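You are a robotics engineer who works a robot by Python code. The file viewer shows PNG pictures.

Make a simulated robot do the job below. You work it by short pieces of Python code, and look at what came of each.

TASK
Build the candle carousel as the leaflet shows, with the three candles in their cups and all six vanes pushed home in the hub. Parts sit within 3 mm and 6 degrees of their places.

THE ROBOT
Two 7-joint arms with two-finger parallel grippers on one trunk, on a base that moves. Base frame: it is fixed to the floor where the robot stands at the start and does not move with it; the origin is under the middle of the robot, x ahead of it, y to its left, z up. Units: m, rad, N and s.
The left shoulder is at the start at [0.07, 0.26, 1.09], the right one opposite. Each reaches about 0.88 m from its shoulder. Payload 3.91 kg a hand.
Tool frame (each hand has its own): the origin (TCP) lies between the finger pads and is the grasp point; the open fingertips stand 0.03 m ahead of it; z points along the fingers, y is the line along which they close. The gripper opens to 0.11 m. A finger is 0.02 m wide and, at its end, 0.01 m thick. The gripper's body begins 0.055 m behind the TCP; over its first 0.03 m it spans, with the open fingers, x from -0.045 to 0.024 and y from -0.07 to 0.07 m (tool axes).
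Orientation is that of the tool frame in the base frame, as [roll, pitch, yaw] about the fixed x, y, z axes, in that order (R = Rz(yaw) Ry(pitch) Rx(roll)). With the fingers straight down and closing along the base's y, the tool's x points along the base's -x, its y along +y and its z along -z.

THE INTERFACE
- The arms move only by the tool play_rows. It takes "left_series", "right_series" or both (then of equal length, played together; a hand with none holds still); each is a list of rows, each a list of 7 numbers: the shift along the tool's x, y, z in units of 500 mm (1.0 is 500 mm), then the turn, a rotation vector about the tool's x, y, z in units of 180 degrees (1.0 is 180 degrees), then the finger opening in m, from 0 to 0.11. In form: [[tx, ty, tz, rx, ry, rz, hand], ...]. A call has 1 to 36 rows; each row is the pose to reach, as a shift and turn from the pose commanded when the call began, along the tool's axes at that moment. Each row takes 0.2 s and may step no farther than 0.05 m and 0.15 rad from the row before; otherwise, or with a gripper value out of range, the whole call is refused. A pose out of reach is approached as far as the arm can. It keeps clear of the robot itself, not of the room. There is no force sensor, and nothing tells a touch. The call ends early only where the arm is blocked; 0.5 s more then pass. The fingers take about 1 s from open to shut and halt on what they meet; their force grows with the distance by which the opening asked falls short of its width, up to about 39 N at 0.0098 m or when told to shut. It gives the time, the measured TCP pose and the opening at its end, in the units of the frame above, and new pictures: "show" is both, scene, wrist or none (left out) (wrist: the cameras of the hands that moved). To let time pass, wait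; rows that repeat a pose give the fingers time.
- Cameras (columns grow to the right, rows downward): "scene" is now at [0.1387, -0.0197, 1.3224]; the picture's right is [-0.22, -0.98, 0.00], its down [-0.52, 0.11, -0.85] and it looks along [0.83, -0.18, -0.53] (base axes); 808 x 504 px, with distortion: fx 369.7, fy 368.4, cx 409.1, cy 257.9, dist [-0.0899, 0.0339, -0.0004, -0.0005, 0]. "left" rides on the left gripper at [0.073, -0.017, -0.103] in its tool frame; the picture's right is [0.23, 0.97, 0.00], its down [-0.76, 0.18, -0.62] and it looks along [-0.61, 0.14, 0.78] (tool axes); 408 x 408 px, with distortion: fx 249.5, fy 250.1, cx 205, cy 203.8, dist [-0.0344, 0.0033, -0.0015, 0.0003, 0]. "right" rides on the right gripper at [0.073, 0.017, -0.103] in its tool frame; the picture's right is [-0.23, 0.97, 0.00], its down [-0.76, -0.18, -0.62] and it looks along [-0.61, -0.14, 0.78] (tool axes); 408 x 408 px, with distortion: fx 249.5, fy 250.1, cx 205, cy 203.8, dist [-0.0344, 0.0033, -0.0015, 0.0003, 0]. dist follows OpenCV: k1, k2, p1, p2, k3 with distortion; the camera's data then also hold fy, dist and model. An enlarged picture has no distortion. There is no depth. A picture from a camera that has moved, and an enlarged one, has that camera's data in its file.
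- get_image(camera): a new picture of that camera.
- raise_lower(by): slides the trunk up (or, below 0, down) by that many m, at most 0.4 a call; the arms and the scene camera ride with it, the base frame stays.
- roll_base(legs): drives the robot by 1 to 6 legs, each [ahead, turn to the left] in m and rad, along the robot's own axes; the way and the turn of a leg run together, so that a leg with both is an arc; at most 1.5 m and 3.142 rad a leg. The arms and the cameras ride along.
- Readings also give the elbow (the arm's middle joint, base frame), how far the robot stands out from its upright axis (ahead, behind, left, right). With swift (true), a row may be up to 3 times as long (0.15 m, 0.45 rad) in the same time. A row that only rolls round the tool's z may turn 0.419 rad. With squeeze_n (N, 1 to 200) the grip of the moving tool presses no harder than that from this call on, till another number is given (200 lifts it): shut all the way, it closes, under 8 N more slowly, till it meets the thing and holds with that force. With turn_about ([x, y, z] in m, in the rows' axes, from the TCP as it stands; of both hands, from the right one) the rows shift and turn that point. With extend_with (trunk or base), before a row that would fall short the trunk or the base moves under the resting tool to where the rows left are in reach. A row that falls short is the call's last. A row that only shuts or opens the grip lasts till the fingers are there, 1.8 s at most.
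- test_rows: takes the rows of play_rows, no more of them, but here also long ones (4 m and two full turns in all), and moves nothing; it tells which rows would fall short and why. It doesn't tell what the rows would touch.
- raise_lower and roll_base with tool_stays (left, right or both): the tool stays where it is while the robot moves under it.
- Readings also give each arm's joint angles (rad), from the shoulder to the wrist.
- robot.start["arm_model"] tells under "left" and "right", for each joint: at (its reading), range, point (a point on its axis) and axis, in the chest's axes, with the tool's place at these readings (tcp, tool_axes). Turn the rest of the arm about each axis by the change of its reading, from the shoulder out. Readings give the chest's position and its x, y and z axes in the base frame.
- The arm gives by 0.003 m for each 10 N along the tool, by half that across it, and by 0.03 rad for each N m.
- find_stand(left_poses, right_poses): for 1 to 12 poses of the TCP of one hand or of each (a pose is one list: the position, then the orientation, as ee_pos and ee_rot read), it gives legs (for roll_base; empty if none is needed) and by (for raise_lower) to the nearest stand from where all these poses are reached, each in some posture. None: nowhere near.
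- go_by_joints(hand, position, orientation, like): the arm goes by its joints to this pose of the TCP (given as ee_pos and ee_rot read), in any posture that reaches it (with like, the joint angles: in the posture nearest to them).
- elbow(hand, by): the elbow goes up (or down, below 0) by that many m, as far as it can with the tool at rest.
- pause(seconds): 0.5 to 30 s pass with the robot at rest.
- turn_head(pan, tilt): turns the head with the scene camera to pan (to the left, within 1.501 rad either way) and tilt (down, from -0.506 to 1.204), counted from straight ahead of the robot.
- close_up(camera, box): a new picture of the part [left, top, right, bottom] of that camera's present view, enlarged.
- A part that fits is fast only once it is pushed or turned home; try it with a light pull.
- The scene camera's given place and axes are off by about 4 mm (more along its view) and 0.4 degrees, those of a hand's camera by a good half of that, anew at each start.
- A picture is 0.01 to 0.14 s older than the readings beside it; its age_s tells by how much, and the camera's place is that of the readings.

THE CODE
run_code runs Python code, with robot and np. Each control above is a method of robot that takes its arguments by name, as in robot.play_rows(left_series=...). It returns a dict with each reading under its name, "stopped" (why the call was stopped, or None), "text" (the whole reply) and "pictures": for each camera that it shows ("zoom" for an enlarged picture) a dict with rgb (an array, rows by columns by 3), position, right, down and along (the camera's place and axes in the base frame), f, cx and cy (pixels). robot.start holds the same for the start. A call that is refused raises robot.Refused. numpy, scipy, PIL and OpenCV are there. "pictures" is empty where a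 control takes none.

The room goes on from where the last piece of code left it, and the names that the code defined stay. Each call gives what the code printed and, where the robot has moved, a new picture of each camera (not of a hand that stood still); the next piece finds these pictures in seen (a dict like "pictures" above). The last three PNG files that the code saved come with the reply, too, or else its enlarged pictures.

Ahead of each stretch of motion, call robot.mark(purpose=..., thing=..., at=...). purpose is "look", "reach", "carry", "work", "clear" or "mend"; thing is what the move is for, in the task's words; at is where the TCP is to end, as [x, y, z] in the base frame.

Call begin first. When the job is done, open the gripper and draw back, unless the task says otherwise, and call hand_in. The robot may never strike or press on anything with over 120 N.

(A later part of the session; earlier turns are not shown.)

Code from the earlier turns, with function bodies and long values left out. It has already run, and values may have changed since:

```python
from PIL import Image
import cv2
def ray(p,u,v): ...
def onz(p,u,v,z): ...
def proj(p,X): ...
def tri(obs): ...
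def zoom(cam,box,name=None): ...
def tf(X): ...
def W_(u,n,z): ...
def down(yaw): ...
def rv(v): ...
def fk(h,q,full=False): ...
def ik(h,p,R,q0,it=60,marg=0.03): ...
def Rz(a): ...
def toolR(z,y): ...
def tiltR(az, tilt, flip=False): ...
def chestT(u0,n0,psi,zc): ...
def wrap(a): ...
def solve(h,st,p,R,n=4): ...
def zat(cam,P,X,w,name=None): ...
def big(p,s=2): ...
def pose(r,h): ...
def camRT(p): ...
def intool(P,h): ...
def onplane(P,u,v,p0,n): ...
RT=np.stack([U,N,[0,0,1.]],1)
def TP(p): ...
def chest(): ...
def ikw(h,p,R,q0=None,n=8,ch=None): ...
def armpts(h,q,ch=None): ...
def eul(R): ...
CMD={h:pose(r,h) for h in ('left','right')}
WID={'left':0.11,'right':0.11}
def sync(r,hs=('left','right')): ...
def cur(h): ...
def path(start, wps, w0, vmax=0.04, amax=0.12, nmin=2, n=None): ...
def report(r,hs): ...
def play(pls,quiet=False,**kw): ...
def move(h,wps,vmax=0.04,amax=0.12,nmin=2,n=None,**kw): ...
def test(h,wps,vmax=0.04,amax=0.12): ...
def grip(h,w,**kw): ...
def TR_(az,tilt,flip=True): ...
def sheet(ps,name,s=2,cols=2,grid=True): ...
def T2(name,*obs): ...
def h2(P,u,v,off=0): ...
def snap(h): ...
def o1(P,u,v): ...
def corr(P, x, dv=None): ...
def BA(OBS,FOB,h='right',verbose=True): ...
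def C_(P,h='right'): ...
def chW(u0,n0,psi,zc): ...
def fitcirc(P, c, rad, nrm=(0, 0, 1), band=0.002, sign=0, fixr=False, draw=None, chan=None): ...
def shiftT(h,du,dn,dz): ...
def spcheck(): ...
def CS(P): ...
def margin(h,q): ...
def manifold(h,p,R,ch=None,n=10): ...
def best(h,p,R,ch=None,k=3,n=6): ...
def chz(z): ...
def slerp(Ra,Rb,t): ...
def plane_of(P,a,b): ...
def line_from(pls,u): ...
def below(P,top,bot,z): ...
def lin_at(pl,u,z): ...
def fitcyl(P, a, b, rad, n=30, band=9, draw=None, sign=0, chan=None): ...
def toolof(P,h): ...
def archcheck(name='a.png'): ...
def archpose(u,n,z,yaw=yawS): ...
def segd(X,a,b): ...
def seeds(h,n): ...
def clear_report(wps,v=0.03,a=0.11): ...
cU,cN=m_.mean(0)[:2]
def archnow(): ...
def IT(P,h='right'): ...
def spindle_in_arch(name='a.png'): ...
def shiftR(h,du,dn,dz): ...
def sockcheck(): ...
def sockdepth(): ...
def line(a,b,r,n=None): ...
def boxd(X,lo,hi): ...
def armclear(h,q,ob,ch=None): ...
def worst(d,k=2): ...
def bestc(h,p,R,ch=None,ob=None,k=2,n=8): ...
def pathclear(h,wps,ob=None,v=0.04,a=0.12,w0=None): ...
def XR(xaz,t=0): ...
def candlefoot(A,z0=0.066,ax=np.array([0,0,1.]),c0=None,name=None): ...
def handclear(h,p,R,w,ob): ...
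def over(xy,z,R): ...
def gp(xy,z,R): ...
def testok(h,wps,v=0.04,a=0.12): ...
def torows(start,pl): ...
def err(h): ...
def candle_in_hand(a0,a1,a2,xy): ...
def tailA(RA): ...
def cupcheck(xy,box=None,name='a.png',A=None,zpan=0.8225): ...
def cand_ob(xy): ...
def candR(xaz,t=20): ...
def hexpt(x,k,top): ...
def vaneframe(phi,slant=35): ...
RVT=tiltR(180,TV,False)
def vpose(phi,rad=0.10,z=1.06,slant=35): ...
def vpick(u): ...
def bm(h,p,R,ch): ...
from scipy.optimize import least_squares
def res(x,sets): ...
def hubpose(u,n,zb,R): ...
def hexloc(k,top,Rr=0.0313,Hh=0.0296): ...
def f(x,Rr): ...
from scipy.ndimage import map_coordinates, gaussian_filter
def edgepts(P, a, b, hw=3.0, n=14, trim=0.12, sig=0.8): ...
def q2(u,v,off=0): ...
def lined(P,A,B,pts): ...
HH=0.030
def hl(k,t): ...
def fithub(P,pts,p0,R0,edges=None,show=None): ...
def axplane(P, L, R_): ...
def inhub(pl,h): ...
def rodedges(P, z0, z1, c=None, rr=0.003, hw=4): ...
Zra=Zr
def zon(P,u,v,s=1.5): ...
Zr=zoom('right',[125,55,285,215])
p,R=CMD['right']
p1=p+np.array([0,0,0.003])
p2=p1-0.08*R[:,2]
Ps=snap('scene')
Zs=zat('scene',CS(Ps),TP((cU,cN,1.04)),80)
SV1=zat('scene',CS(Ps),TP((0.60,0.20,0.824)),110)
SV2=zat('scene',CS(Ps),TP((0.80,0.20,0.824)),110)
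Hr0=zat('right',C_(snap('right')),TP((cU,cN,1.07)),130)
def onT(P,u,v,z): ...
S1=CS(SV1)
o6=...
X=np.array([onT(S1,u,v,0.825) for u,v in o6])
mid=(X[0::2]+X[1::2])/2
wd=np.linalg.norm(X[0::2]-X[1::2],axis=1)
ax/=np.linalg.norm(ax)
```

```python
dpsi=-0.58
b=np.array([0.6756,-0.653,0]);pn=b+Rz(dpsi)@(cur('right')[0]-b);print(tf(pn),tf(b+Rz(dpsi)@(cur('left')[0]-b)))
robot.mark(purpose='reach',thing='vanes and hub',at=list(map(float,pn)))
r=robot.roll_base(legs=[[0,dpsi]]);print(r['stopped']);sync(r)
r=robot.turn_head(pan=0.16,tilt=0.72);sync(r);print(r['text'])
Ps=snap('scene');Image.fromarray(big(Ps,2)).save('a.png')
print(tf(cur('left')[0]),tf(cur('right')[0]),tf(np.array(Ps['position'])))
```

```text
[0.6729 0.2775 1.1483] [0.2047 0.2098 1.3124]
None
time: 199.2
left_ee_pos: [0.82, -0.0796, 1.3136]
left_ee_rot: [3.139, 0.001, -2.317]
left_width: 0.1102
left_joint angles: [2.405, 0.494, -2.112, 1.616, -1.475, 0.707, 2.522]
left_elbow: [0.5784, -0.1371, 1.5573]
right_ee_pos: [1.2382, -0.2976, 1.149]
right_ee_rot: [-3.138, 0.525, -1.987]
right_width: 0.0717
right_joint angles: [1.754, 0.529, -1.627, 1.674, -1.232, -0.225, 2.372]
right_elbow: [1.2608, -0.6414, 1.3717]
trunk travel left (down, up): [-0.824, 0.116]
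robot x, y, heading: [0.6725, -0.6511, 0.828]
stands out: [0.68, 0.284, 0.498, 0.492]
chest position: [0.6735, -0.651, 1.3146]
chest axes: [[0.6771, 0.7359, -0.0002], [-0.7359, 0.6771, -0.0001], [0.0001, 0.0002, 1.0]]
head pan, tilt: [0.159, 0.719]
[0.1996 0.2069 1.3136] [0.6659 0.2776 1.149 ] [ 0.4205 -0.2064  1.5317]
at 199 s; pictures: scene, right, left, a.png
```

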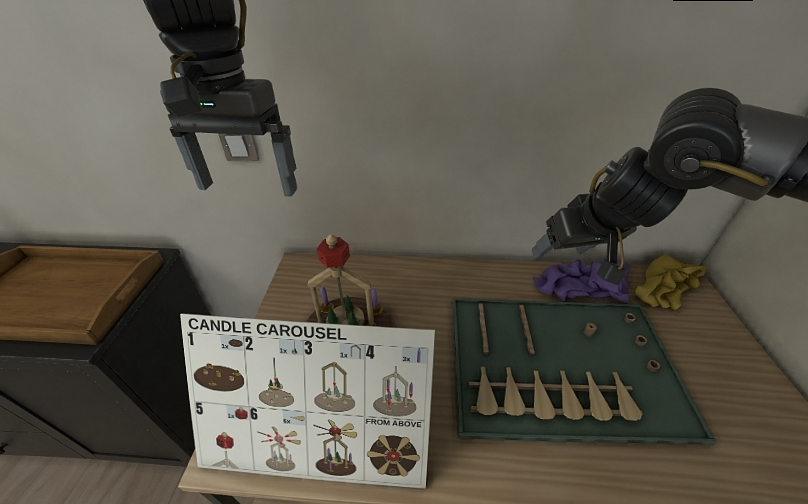

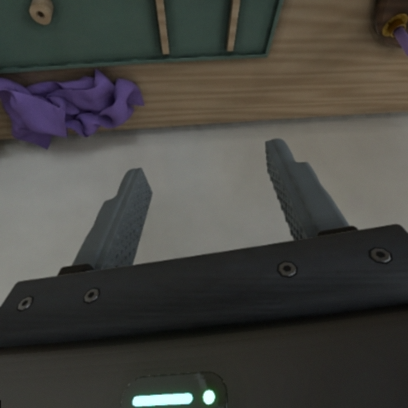

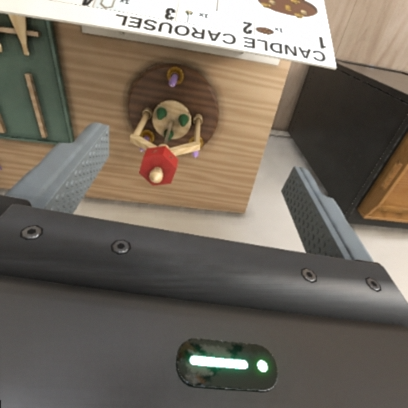

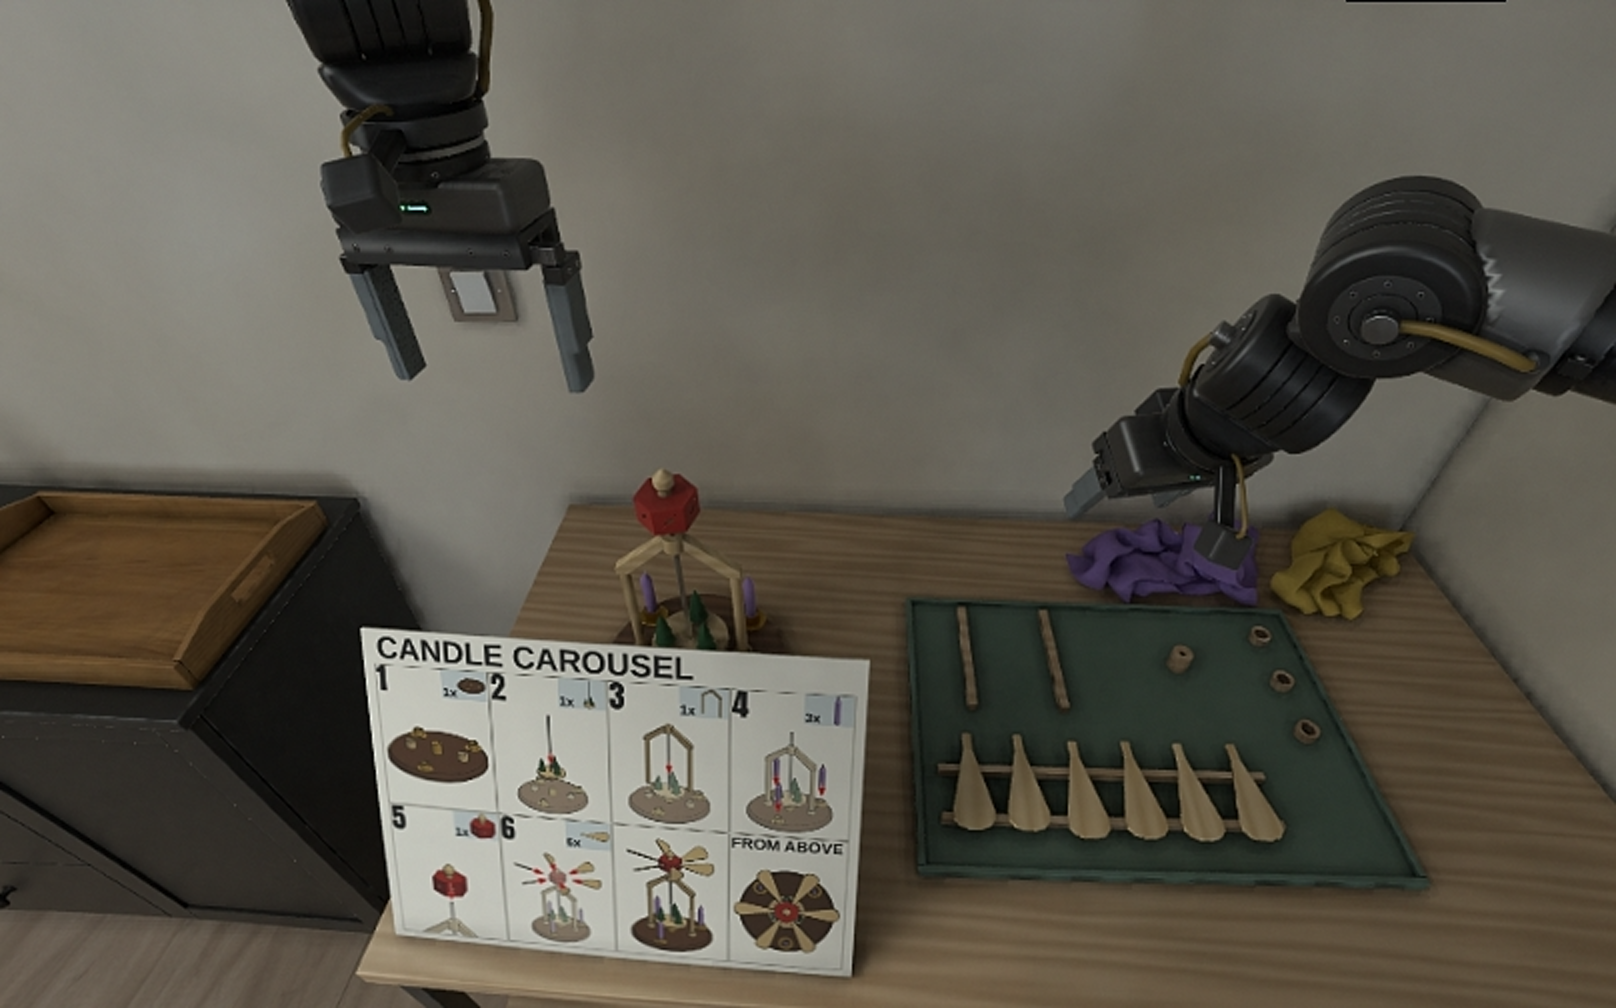

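```python
Pl=snap('left')
Hl0=zat('left',Pl,TP((cU,cN,1.07)),70);Image.fromarray(big(Hl0,2)).save('c.png')
SV3=zat('scene',CS(Ps),TP((0.715,0.20,0.824)),190);Image.fromarray(big(SV3,2)).save('a.png')
Hs1=zat('scene',CS(Ps),TP((cU,cN,1.065)),80);Image.fromarray(big(Hs1,2)).save('b.png')
```

```text
at 199 s; pictures: c.png, a.png, b.png
```

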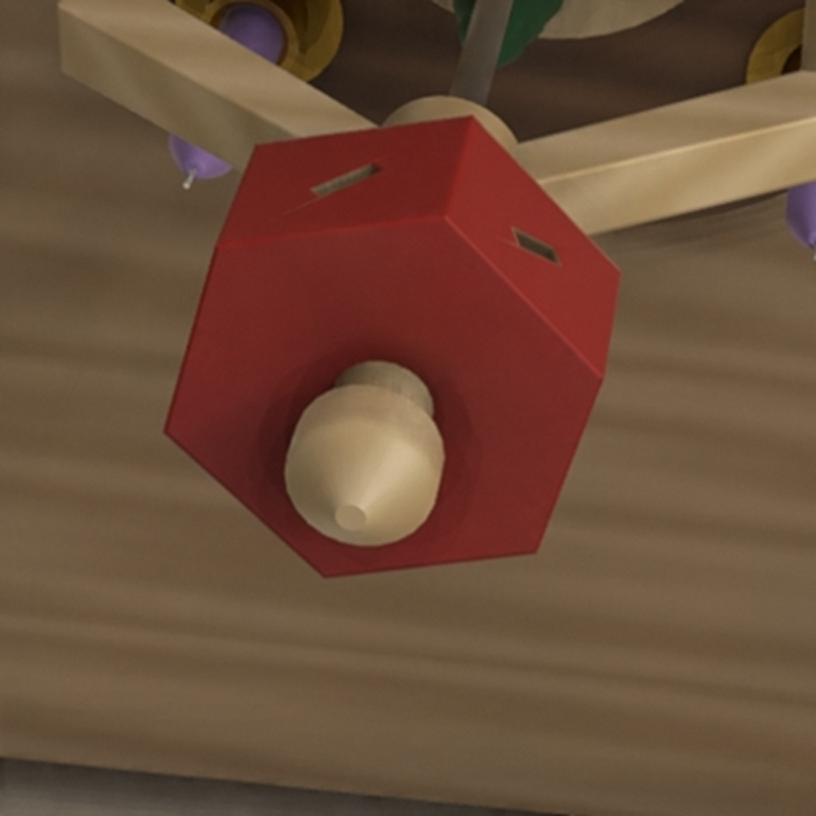

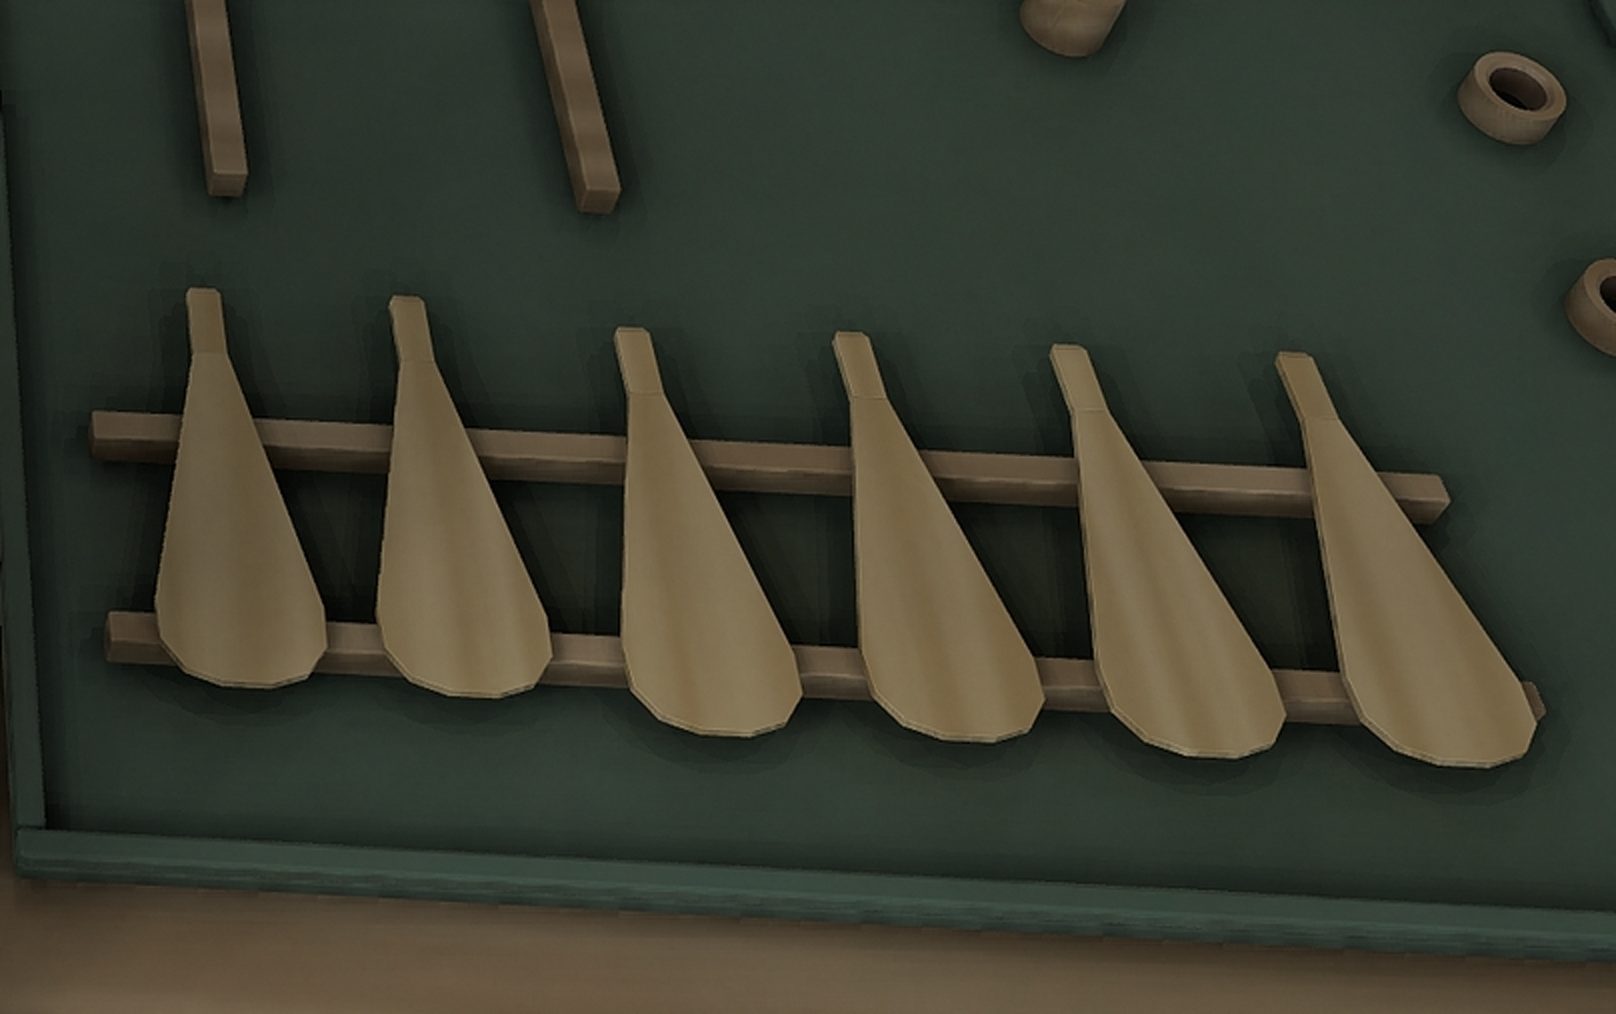

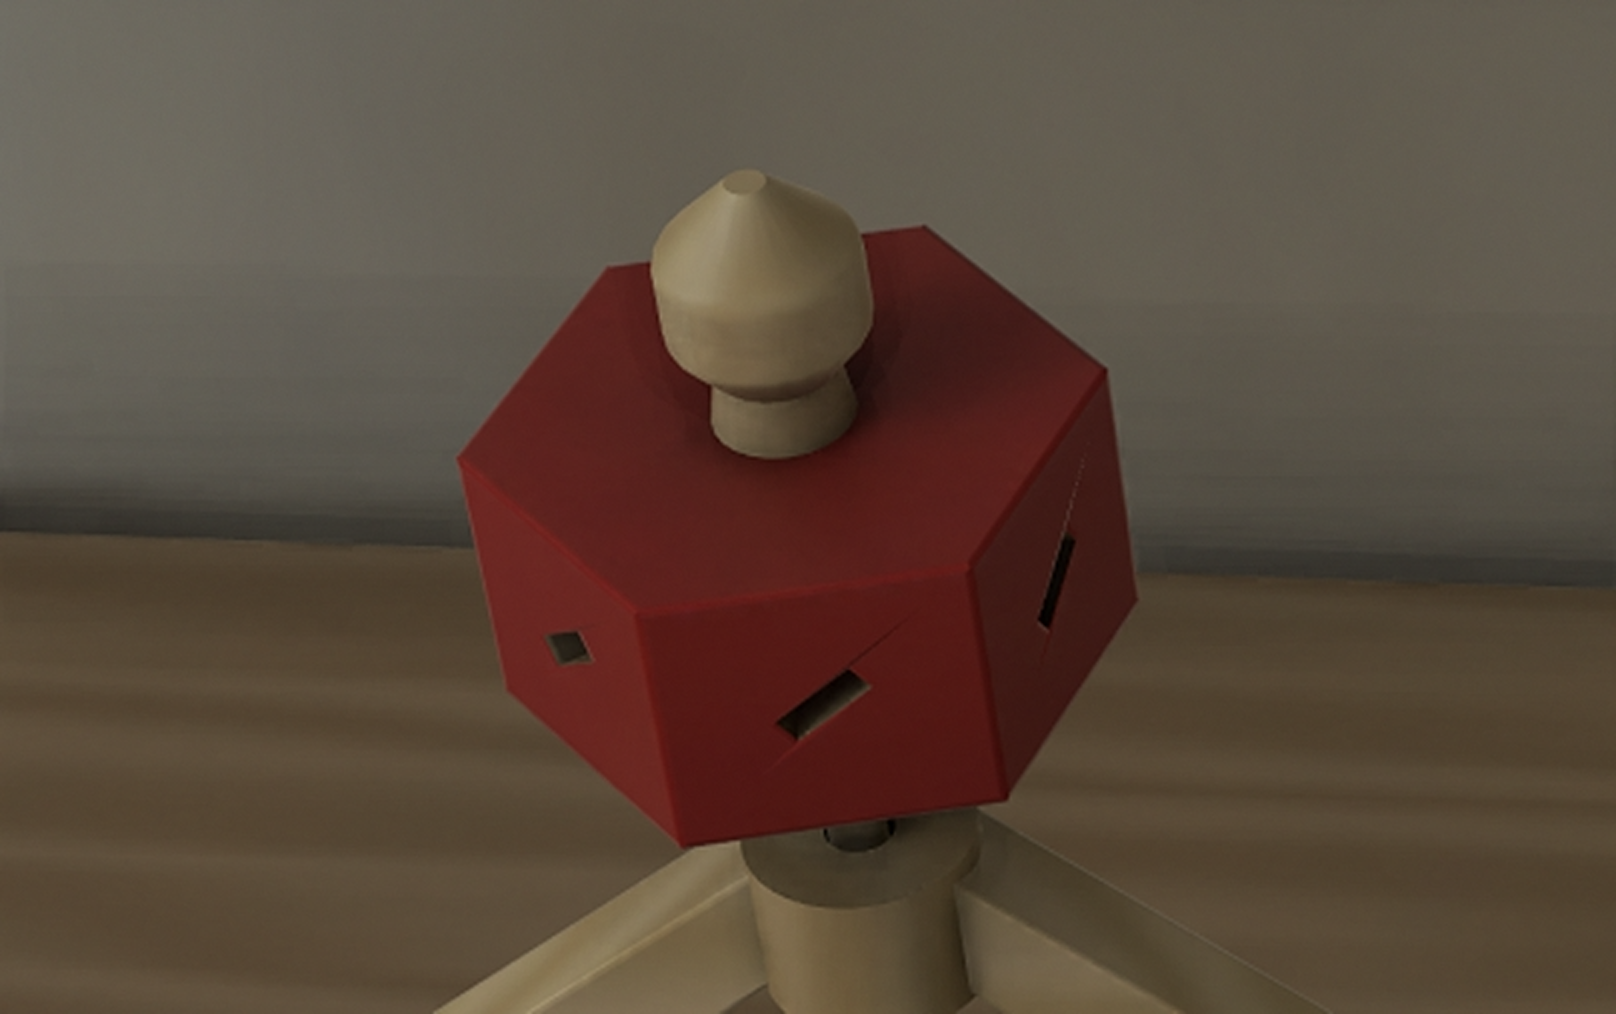

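```python
VS=np.array([0,1.5,20,90,100,107.4,110.3])*1e-3;VW=np.array([3.2,4.5,4.5,20.9,20.4,14.8,5.5])*1e-3
def vpoly(): return np.array([(s,-w) for s,w in zip(VS,VW)]+[(s,w) for s,w in zip(VS[::-1],VW[::-1])])   # CCW
HP=np.array([hl(k,0)[:2] for k in range(6)])
def siledges(poly,z0,z1,p,R,cam,vert=True):
    c=R.T@(cam-p);n=len(poly);vis=[];E=[]
    for i in range(n):
        a,b=poly[i],poly[(i+1)%n];no=np.array([b[1]-a[1],a[0]-b[0]]);vis.append(no@(c[:2]-a)>0)
    for i in range(n):
        a,b=poly[i],poly[(i+1)%n];z=z0 if vis[i] else z1;E.append((np.r_[a,z],np.r_[b,z]))
        if vert and vis[i]!=vis[i-1]: E.append((np.r_[a,z0],np.r_[a,z1]))
    return E
def samples(P,E,p,R,step=7):
    S=[]
    for a,b in E:
        A,B=proj(P,np.array([p+R@a,p+R@b]));L=np.linalg.norm(B-A)
        if L<6: continue
        m=max(1,int(L/step))
        for t in (np.arange(m)+0.5)/m: 
            if min(t,1-t)*L>2.4: S.append((a+(b-a)*t,(b-a)/np.linalg.norm(b-a)))
    return np.array([s[0] for s in S]),np.array([s[1] for s in S])
def findedge(im,c,nn,hw):
    ts=np.arange(-hw-1,hw+1.01,0.25);d=np.stack([nn[:,1],-nn[:,0]],1);prof=0
    for o in (-1.5,0,1.5):
        pts=c[:,None]+o*d[:,None]+ts[None,:,None]*nn[:,None]
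        prof=prof+np.stack([map_coordinates(im[...,k],[pts[...,1],pts[...,0]],order=1,mode='nearest') for k in range(im.shape[2])],-1)/3
    g=np.linalg.norm(prof[:,4:]-prof[:,:-4],axis=2);tt=ts[2:-2];out=np.full(len(c),np.nan);gs=g.max(1)
    for j in range(len(c)):
        i=g[j].argmax()
        if i<2 or i>len(tt)-3: continue
        lo=hi=i
        while lo>0 and g[j,lo-1]>0.6*g[j,i]: lo-=1
        while hi<len(tt)-1 and g[j,hi+1]>0.6*g[j,i]: hi+=1
        w=g[j,lo:hi+1]-0.6*g[j,i];out[j]=tt[lo:hi+1]@w/w.sum()
    return out,gs
def meas(P,im,E,p,R,hw,keep=None,gmin=2.5,step=7):
    X,D=samples(P,E,p,R,step);Xw=p+X@R.T;c=proj(P,Xw);d=proj(P,Xw+1e-4*D@R.T)-c;d/=np.linalg.norm(d,axis=1)[:,None];nn=np.stack([-d[:,1],d[:,0]],1)
    H,W=im.shape[:2];ok=(c[:,0]>4)&(c[:,0]<W-5)&(c[:,1]>4)&(c[:,1]<H-5)
    if keep is not None: ok&=keep(X,Xw,c)
    X,c,nn=X[ok],c[ok],nn[ok];t,gs=findedge(im,c,nn,hw);ok=~np.isnan(t)&(gs>gmin)
    return X[ok],(c+t[:,None]*nn)[ok],nn[ok]
def fitm(views,Ef,p,R,sig=(1,1,1,1,1,1),hws=(10,5,2.5,2),piv=(0,0,0),quiet=False):
    # views: (P,keep,feature); pose change in the model's own axes, with prior sigmas (m, rad)
    ims=[gaussian_filter((v[2] if len(v)>2 and v[2] else (lambda a:a))(v[0]['rgb'].astype(float)),(0.8,0.8,0)) for v in views]
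    sig=np.array(sig,float);piv=np.array(piv,float);x=np.zeros(6)
    def ps(x): R2=R@rv(x[3:]);return p+R@(piv+x[:3])-R2@piv,R2
    for hw in hws:
        pc,Rc=ps(x);M=[meas(v[0],im,Ef(pc,Rc,np.array(v[0]['position'])),pc,Rc,hw,v[1]) for v,im in zip(views,ims)]
        def res(y):
            x=y*1e-3;pc,Rc=ps(x);return np.concatenate([((proj(v[0],pc+m[0]@Rc.T)-m[1])*m[2]).sum(1) for v,m in zip(views,M) if len(m[0])])
        fs=max(0.3,hw/6)
        s=least_squares(lambda y:np.r_[(lambda e:np.sign(e)*fs*np.sqrt(np.log1p((e/fs)**2)))(res(y)),0.3*y*1e-3/sig],x*1e3);x=s.x*1e-3
    e=res(s.x);pc,Rc=ps(x);fitm.M=M
    if not quiet: print('  fit n=%d inl=%d mad=%.2f'%(len(e),(abs(e)<0.7).sum(),np.median(abs(e))),'moved',np.round(x[:3]*1e3,1),np.round(np.degrees(x[3:]),1))
    return pc,Rc
VE=lambda p,R,c:siledges(vpoly(),-0.0015,0.0015,p,R,c,False)
HE=lambda p,R,c:siledges(HP,0,HH,p,R,c)
def draw(im,P,E,p,R,s=2,col=(0,255,255)):
    for a,b in E:
        A,B=(proj(P,np.array([p+R@a,p+R@b]))+.5)*s-.5
        cv2.line(im,tuple(np.round(A*16).astype(int).tolist()),tuple(np.round(B*16).astype(int).tolist()),col,1,cv2.LINE_AA,4)
    return im
def vflat(u,n,a): return TP((u,n,0.8235)),vaneframe(a,0)
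VN={};im=big(SV3,2).copy();S3=CS(SV3)
for k,(uv,uw) in {6:((203,289),(245,682)),5:((406,296),(475,692)),4:((633,327),(724,731)),3:((849,332),(972,736)),2:((1069,345),(1209,751)),1:((1294,352),(1462,760))}.items():
    a=onT(S3,*uv,0.825);b=onT(S3,*uw,0.825);ang=np.degrees(np.arctan2(*(b-a)[1::-1]))
    p,R=fitm([(S3,None)],VE,*vflat(a[0],a[1],ang),sig=(1,1,1e-6,1e-6,1e-6,1),hws=(4,2.5,2),piv=(0.06,0,0));VN[k]=(p,R)
    xa=RT.T@R[:,0];print(k,tf(p),round(np.degrees(np.arctan2(xa[1],xa[0])),2),'s80',tf(p+0.08*R[:,0]));draw(im,S3,VE(p,R,S3['position']),p,R)
Image.fromarray(im).save('a.png')
def hubR(phi): return RT@Rz(np.radians(phi-30-180))   # the face between corners 3 and 4 looks toward phi
H1=CS(Hs1)
hs=fithub(H1,[(3,1,970,567),(4,1,1107,369),(2,1,637,611),(1,1,458,459),(0,1,608,268),(5,1,924,226),(2,0,681,848),(3,0,1007,799),(4,0,1138,600),(1,0,508,690)],TP((cU,cN,1.046)),hubR(-15))
def hinfo(h): n_=RT.T@h[1]@Rz(np.radians(210))[:,0];return '%s phi %.1f lean %s'%(tf(h[0]),np.degrees(np.arctan2(n_[1],n_[0])),np.round(np.degrees((RT.T@h[1][:,2])[:2]),1))
print(hinfo(hs));hs=fitm([(H1,None)],HE,*hs,hws=(3,2));print(hinfo(hs))
hl0=fithub(Hl0,[(2,1,446,215),(3,1,217,246),(4,1,164,431),(5,1,326,577),(0,1,536,552),(1,1,602,377),(2,0,472,116),(3,0,256,145),(1,0,620,272)],*hs);print(hinfo(hl0))
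hr0=fithub(C_(Hr0),[(3,1,353,275),(2,1,604,317),(1,1,618,472),(5,1,234,552),(4,1,165,417),(3,0,325,79),(2,0,563,126),(4,0,148,231)],*hs);print(hinfo(hr0))
```

```text
fit n=60 inl=59 mad=0.08 moved [-0.7  0.4  0. ] [0.  0.  0.5]
6 [0.5716 0.2535 0.8235] -90.46 s80 [0.5709 0.1735 0.8235]
  fit n=61 inl=60 mad=0.10 moved [-0.4  0.2 -0. ] [ 0. -0.  0.]
5 [0.627  0.2534 0.8235] -90.51 s80 [0.6263 0.1734 0.8235]
  fit n=64 inl=60 mad=0.14 moved [-0.2  0.3 -0. ] [-0.  -0.   0.7]
4 [0.6863 0.2464 0.8235] -90.51 s80 [0.6856 0.1664 0.8235]
  fit n=65 inl=59 mad=0.09 moved [-0.4  0.2 -0. ] [-0.  -0.  -0.1]
3 [0.7452 0.2476 0.8235] -90.47 s80 [0.7445 0.1676 0.8235]
  fit n=65 inl=62 mad=0.07 moved [-0.5  0.7  0. ] [ 0. -0.  1.]
2 [0.8027 0.2463 0.8235] -90.54 s80 [0.802  0.1663 0.8235]
  fit n=63 inl=63 mad=0.06 moved [-0.4  0.7  0. ] [ 0.  -0.   0.9]
1 [0.8627 0.2467 0.8235] -90.54 s80 [0.8619 0.1667 0.8235]
 corner res [-0.1 -0.6 -0.4 -0.  -0.1  0.8  0.2 -0.7  0.1 -0.4 -0.2 -0.3  0.8 -0.3 -0.4  0.5 -0.   0.6 -0.   0.4]
[0.2559 0.3477 1.0463] phi -14.8 lean [-0.  -0.2]
  fit n=132 inl=121 mad=0.20 moved [-0.5  0.3  0.7] [-0.1 -0.2  0.1]
[0.2561 0.3471 1.0469] phi -14.8 lean [-0.  -0.4]
 corner res [-0.4  0.3 -0.  -0.3  0.4  0.4 -0.5  0.1 -0.1 -0.1  0.5 -0.1 -0.1 -0.   0.3 -0.1 -0.1 -0.1]
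[0.2611 0.3482 1.0393] phi -15.5 lean [-0.3 -0.2]
 corner res [ 0.1  0.5  0.1 -0.5 -0.2 -0.3  0.5  0.9 -0.4 -0.1 -0.2 -0.2 -0.2  0.6  0.4 -1. ]
[0.2571 0.3496 1.0442] phi -15.4 lean [ 0.2 -0.7]
at 199 s; pictures: a.png
```

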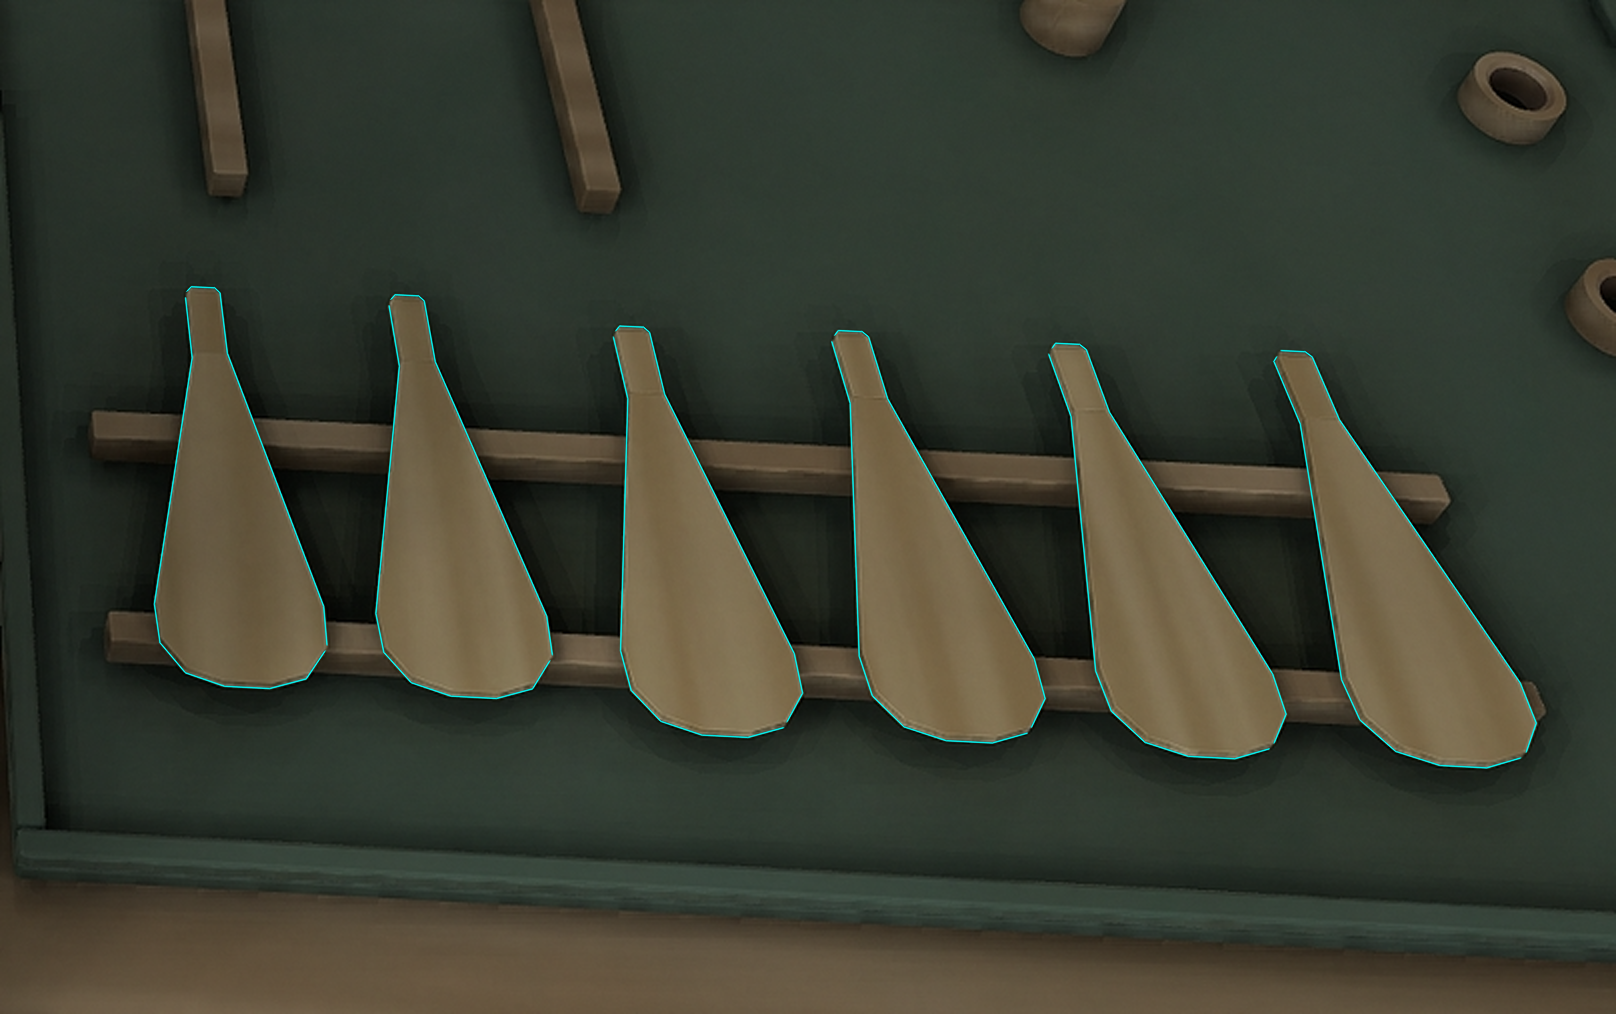

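```python
SG=0.080;CT=np.array([0.010,0,0.016])
def vgrasp(v,back=0.0):
    R=v[1]@RVT;return v[0]+SG*v[1][:,0]-R@CT-back*R[:,2],R
pre=vgrasp(VN[1],0.04);print(tf(pre[0]),tf(vgrasp(VN[1])[0]))
RL0=XR(265,0);pLh=TP((0.2565,0.3475,1.15))
wl=[(TP((0.245,0.32,1.215)),RL0,0.07),(pLh,RL0,0.044)]
wr=[(vgrasp(VN[1],0.12)[0]+RT@np.array([-0.02,0.04,0.0]),pre[1],0.055),(pre[0],pre[1],0.046)]
print(testok('left',wl+[(TP((0.2565,0.3475,1.107)),RL0)]),testok('right',wr+[vgrasp(VN[1])]))
def both(wl,wr,vl=0.04,vr=0.04,al=0.12,ar=0.12,**kw):
    a=path(CMD['left'],wl,WID['left'],vl,al);b=path(CMD['right'],wr,WID['right'],vr,ar);n=max(len(a),len(b))
    return play({'left':path(CMD['left'],wl,WID['left'],vl,al,n=n),'right':path(CMD['right'],wr,WID['right'],vr,ar,n=n)},**kw)
WID['left']=0.11
pathclear('right',wr);pathclear('left',wl)
```

```text
[0.8617 0.1384 0.8728] [0.8619 0.1641 0.8422]
True True
clear: [('leaflet/body', 198, 0), ('arch/fing', 334, 0), ('spindle/fing', 366, 0), ('candB/fing', 389, 0), ('trees/fing', 393, 0)] of 22
clear: [('spindle/fing', 60, 13), ('arch/fing', 100, 13), ('leaflet/fing', 176, 13), ('trees/fing', 208, 13), ('candA/fing', 224, 13)] of 14
at 199 s; pictures: scene
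```

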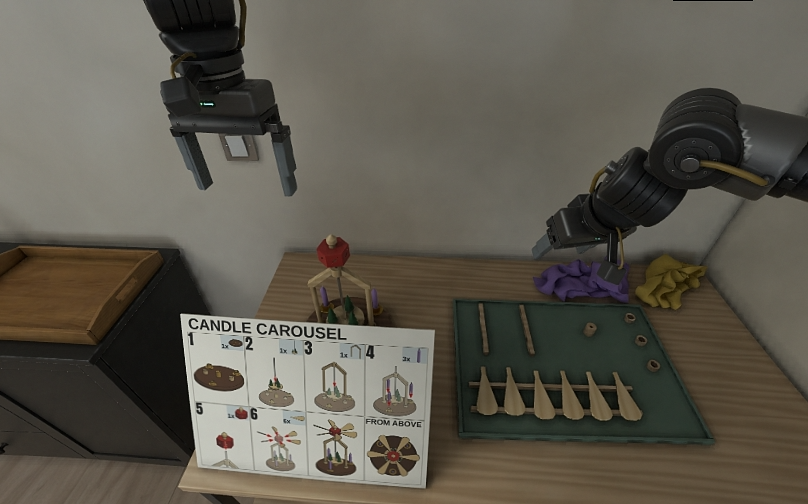

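```python
robot.mark(purpose='reach',thing='hub (left hand) and first vane (right hand)',at=list(map(float,vgrasp(VN[1])[0])))
r=both(wl,wr,vl=0.03)
Ps=snap('scene');Pl=snap('left');Pr=snap('right')
Hs2=zat('scene',CS(Ps),TP((cU,cN,1.10)),110);Image.fromarray(big(Hs2,2)).save('b.png')
Hl1=zoom('left',[100,60,310,270]);Vr0=zoom('right',[100,30,310,240]);sheet([Hl1,Vr0],'a.png')
SV4=zat('scene',CS(Ps),TP((0.85,0.17,0.835)),130);Image.fromarray(big(SV4,1.5)).save('c.png')
```

```text
["left joints allow a turn about the tool's z of: [5.585, -0.698]", "right joints allow a turn about the tool's z of: [1.396, -4.887]"]
left t=202.4 tcp [0.2592 0.3455 1.1491] err mm [ 2.7 -2.  -0.9] deg [-0.26 -0.3  -0.05] w 0.0439 q [ 2.    0.18 -2.37  1.03 -1.15  0.72  2.44] chest z 1.3124 stopped None
right t=202.4 tcp [0.8613 0.14   0.873 ] err mm [-0.4  1.7  0.2] deg [-0.12  0.16  0.1 ] w 0.0457 q [ 1.04  1.09 -1.77  1.84 -0.19 -0.65  1.72] chest z 1.3124 stopped None
at 202 s; pictures: scene, right, left, b.png, a.png, c.png
```

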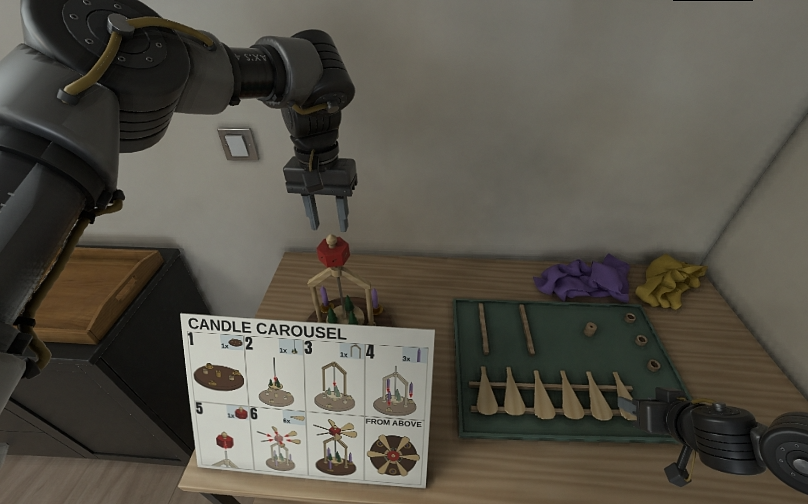

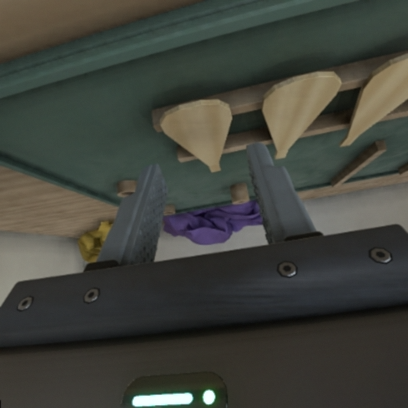

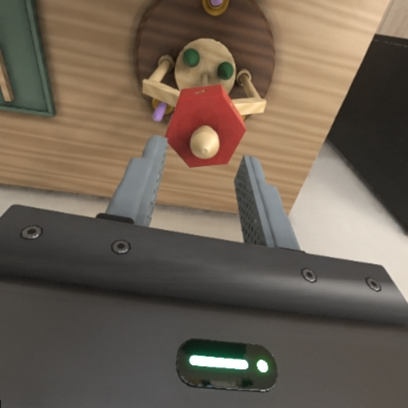

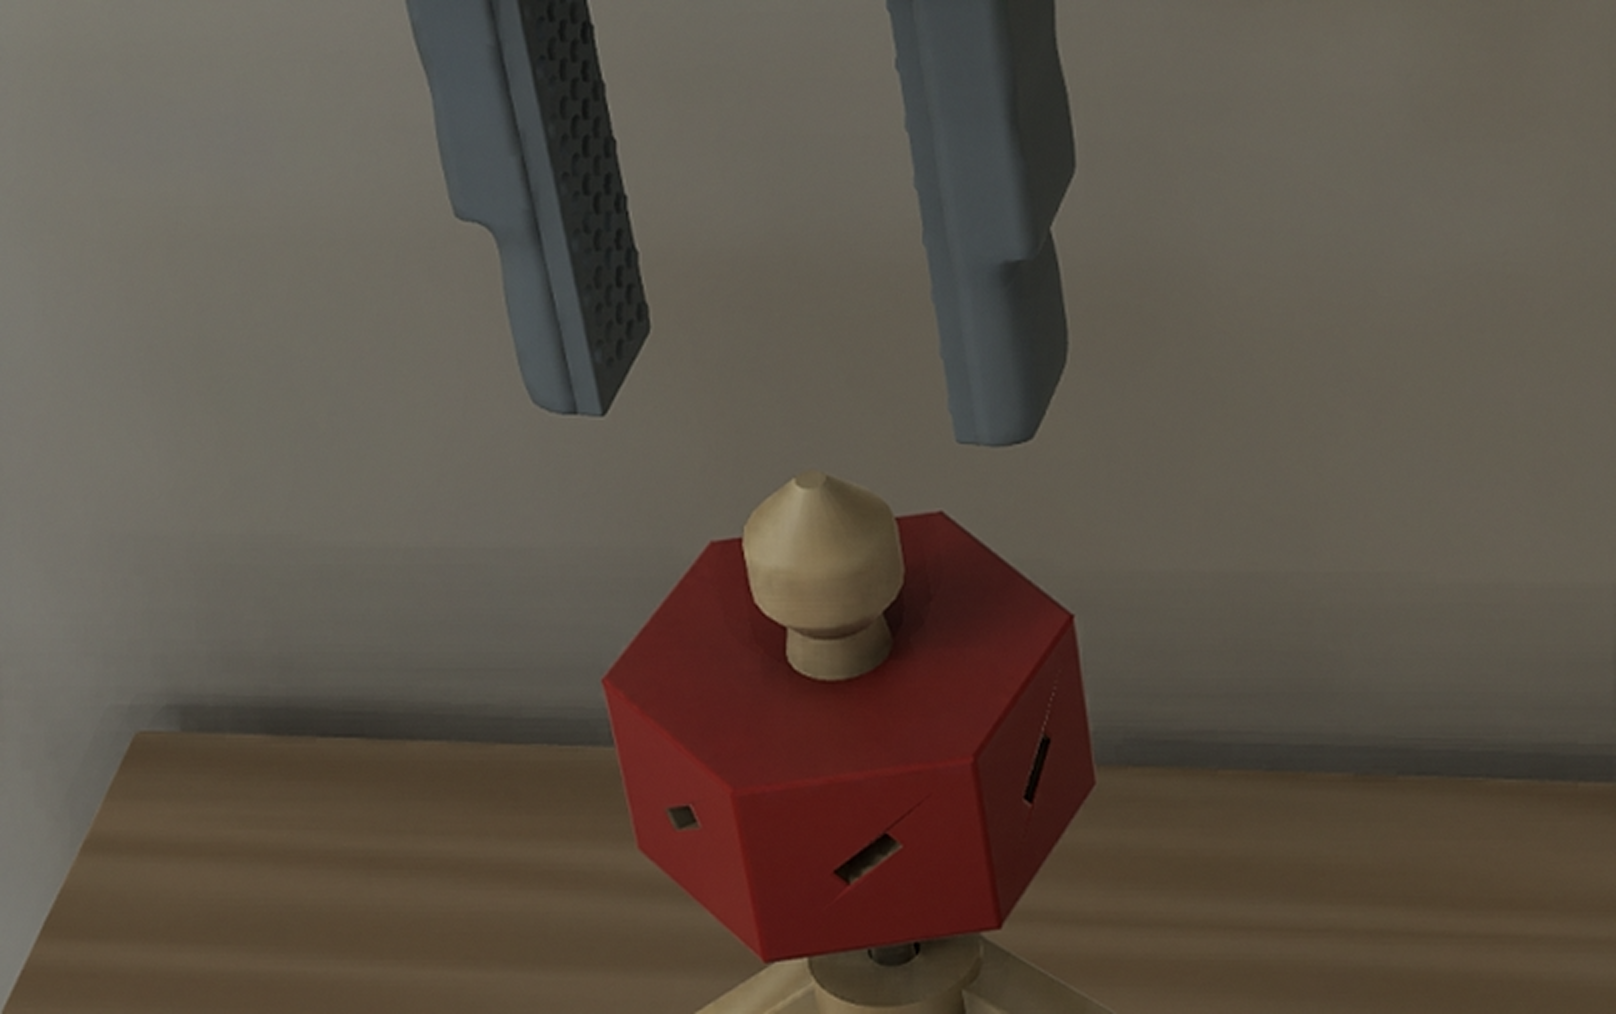

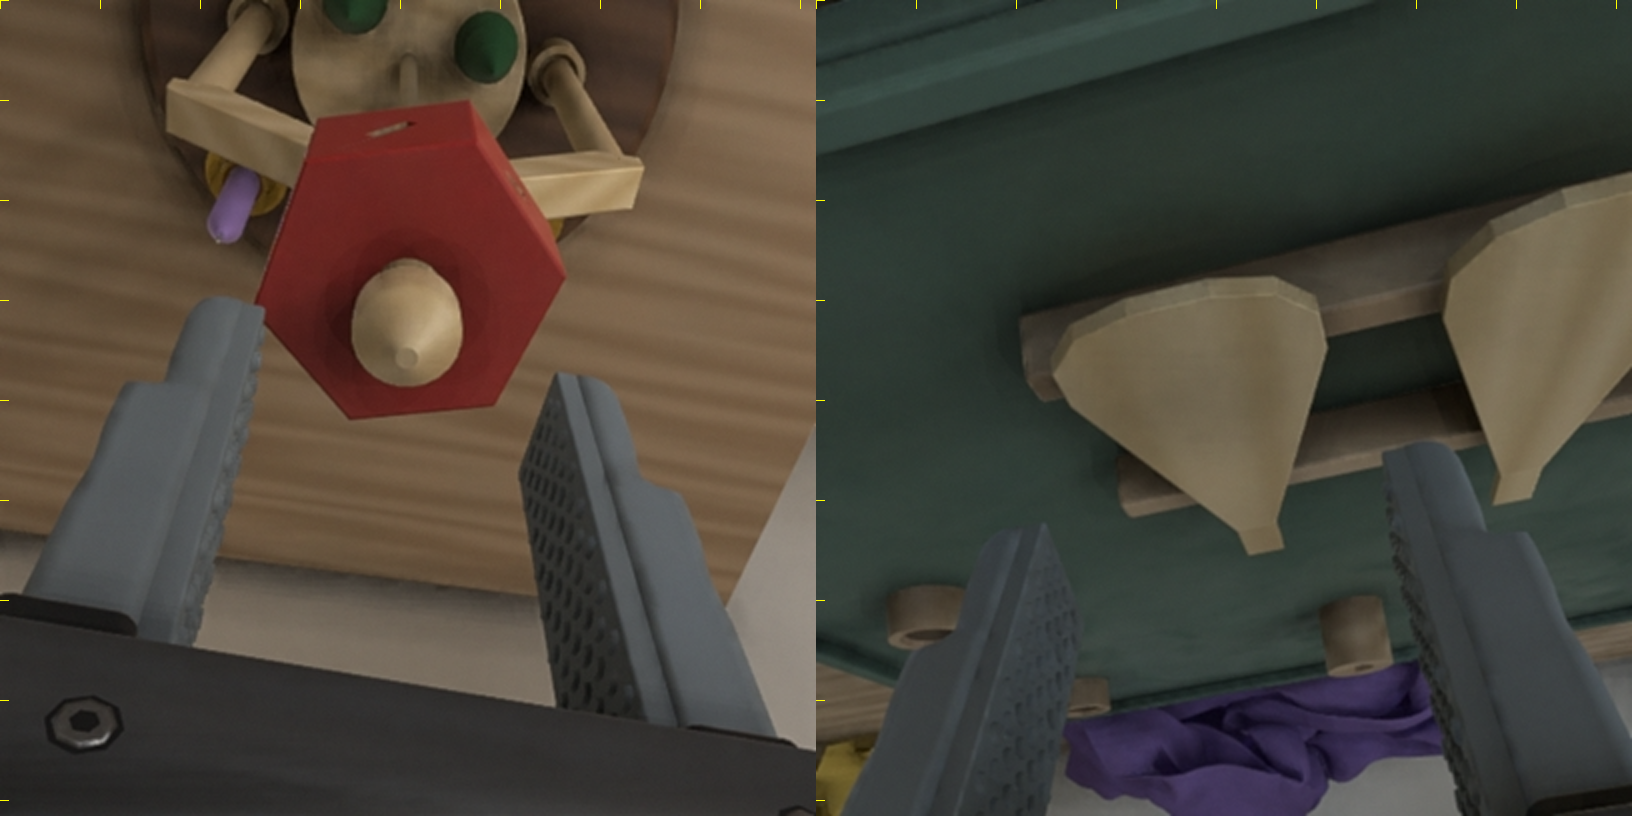

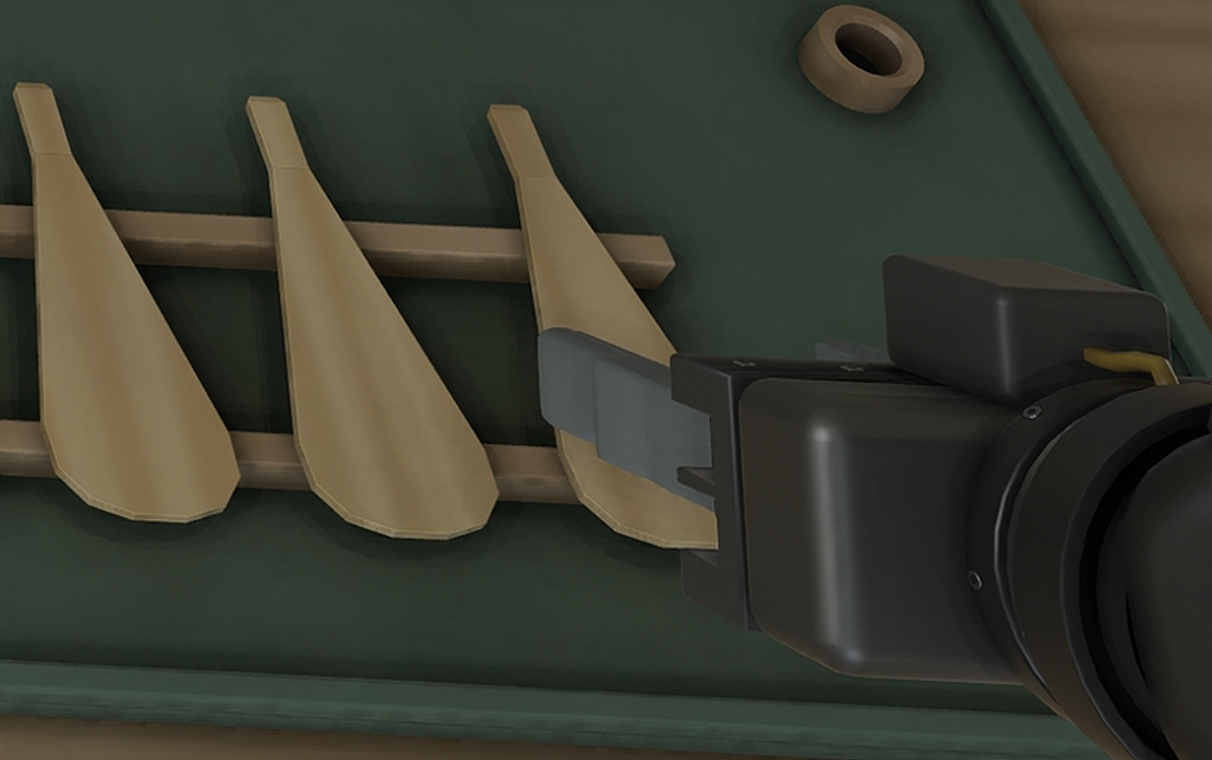

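```python
H2=CS(Hs2)
hs=fitm([(H2,None)],HE,*hs,hws=(6,3,2));print('scene',hinfo(hs))
hl1=fithub(Hl1,[(2,1,481,146),(3,1,305,161),(5,1,350,420),(0,1,495,405),(1,1,566,276),(2,0,470,101),(3,0,318,118)],*hs);print('left',hinfo(hl1))
hl1=fitm([(Hl1,None)],HE,*hl1,hws=(3,2));print('left',hinfo(hl1))
pt,Rt=toolof(Hl1,'left');print('tool by picture',tf(pt))
for z in (0.03,0.045,0.06): print(' axis in tool',np.round(Rt.T@(hl1[0]+z*hl1[1][:,2]-pt)*1e3,1))
Li=intool(Hl1,'left')
def onpl(P,u,v,k,val,off=0): o,d=ray(P,*q2(u,v,off));return o+d*(val-o[k])/d[k]
for z in (0.026,0.028,0.030): print(z,[np.round(onpl(Li,u,v,2,z)*1e3,1) for u,v in ((264,308),(559,374),(520,473))])
# scene: the finger corners against the hub's axis
for z in (1.119,1.121,1.123): print(z,[np.round((onT(H2,u,v,z)-tf(hs[0]))[:2]*1e3,1) for u,v in ((604,415),(650,328),(958,442))])
# vane in the right camera
Vc=C_(Vr0)
vr=fitm([(Vc,None)],VE,*VN[1],sig=(1,1,1e-6,1e-6,1e-6,1),hws=(14,8,4,2),piv=(0.08,0,0));print(tf(vr[0]+SG*vr[1][:,0]),tf(VN[1][0]+SG*VN[1][1][:,0]))
vr2=fitm([(Vc,None)],VE,*vr,sig=(1,1,1,1e-6,1e-6,1),hws=(4,2),piv=(0.08,0,0));print(tf(vr2[0]+SG*vr2[1][:,0]))
Ri=IT(Vr0)
for z in (0.026,0.028,0.030): print(z,[np.round(onpl(Ri,u,v,2,z,816)*1e3,1) for u,v in ((1044,523),(1081,612),(1383,453))])
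Image.fromarray(draw(big(Vr0,2).copy(),Vc,VE(*vr2,Vc['position']),*vr2)).save('a.png')
```

```text
fit n=95 inl=94 mad=0.17 moved [ 0.1 -0.4 -0.1] [-0.1 -0.  -0. ]
scene [0.2563 0.3474 1.0468] phi -14.8 lean [-0.  -0.5]
 corner res [-1.  -1.4  1.2  0.8  0.1 -0.1 -0.5  0.4  0.3  1.  -0.3 -0.4  0.1 -0.1]
left [0.2582 0.3477 1.0411] phi -15.8 lean [-0.7  0.6]
  fit n=67 inl=61 mad=0.07 moved [-0.1  0.2  0.7] [ 0.4 -1.2  0.4]
left [0.2581 0.3476 1.0418] phi -15.4 lean [0.4 0.1]
tool by picture [0.2577 0.3463 1.1476]
 axis in tool [-1.8 -0.4 75.7]
 axis in tool [-1.8 -0.5 60.7]
 axis in tool [-1.7 -0.6 45.7]
0.026 [array([ 12. , -24.4,  26. ]), array([11.7, 20.3, 26. ]), array([-6.7, 19.9, 26. ])]
0.028 [array([ 11.1, -24.6,  28. ]), array([10.7, 20.9, 28. ]), array([-8. , 20.5, 28. ])]
0.03 [array([ 10.2, -24.7,  30. ]), array([ 9.8, 21.5, 30. ]), array([-9.2, 21.1, 30. ])]
1.119 [array([-23.4,  -6.4]), array([-21.8,  12.8]), array([ 22.9, -10. ])]
1.121 [array([-22.4,  -9. ]), array([-20.9,  10. ]), array([ 23.6, -12.7])]
1.123 [array([-21.5, -11.7]), array([-19.9,   7.3]), array([ 24.4, -15.3])]
  fit n=46 inl=32 mad=0.43 moved [ 6.6 -0.7 -0. ] [ 0.  -0.  -0.2]
[0.8611 0.1602 0.8235] [0.8619 0.1667 0.8235]
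  fit n=51 inl=50 mad=0.11 moved [-2.9 -0.1 -2. ] [ 0.   0.  -0.1]
[0.8611 0.1631 0.8215]
0.026 [array([ 10.6, -25.8,  26. ]), array([ -6.5, -25.5,  26. ]), array([10.5, 26.2, 26. ])]
0.028 [array([  9.6, -26.5,  28. ]), array([ -7.7, -26.2,  28. ]), array([ 9.5, 26.3, 28. ])]
0.03 [array([  8.6, -27.2,  30. ]), array([ -9. , -26.9,  30. ]), array([ 8.4, 26.5, 30. ])]
at 202 s; pictures: a.png
```

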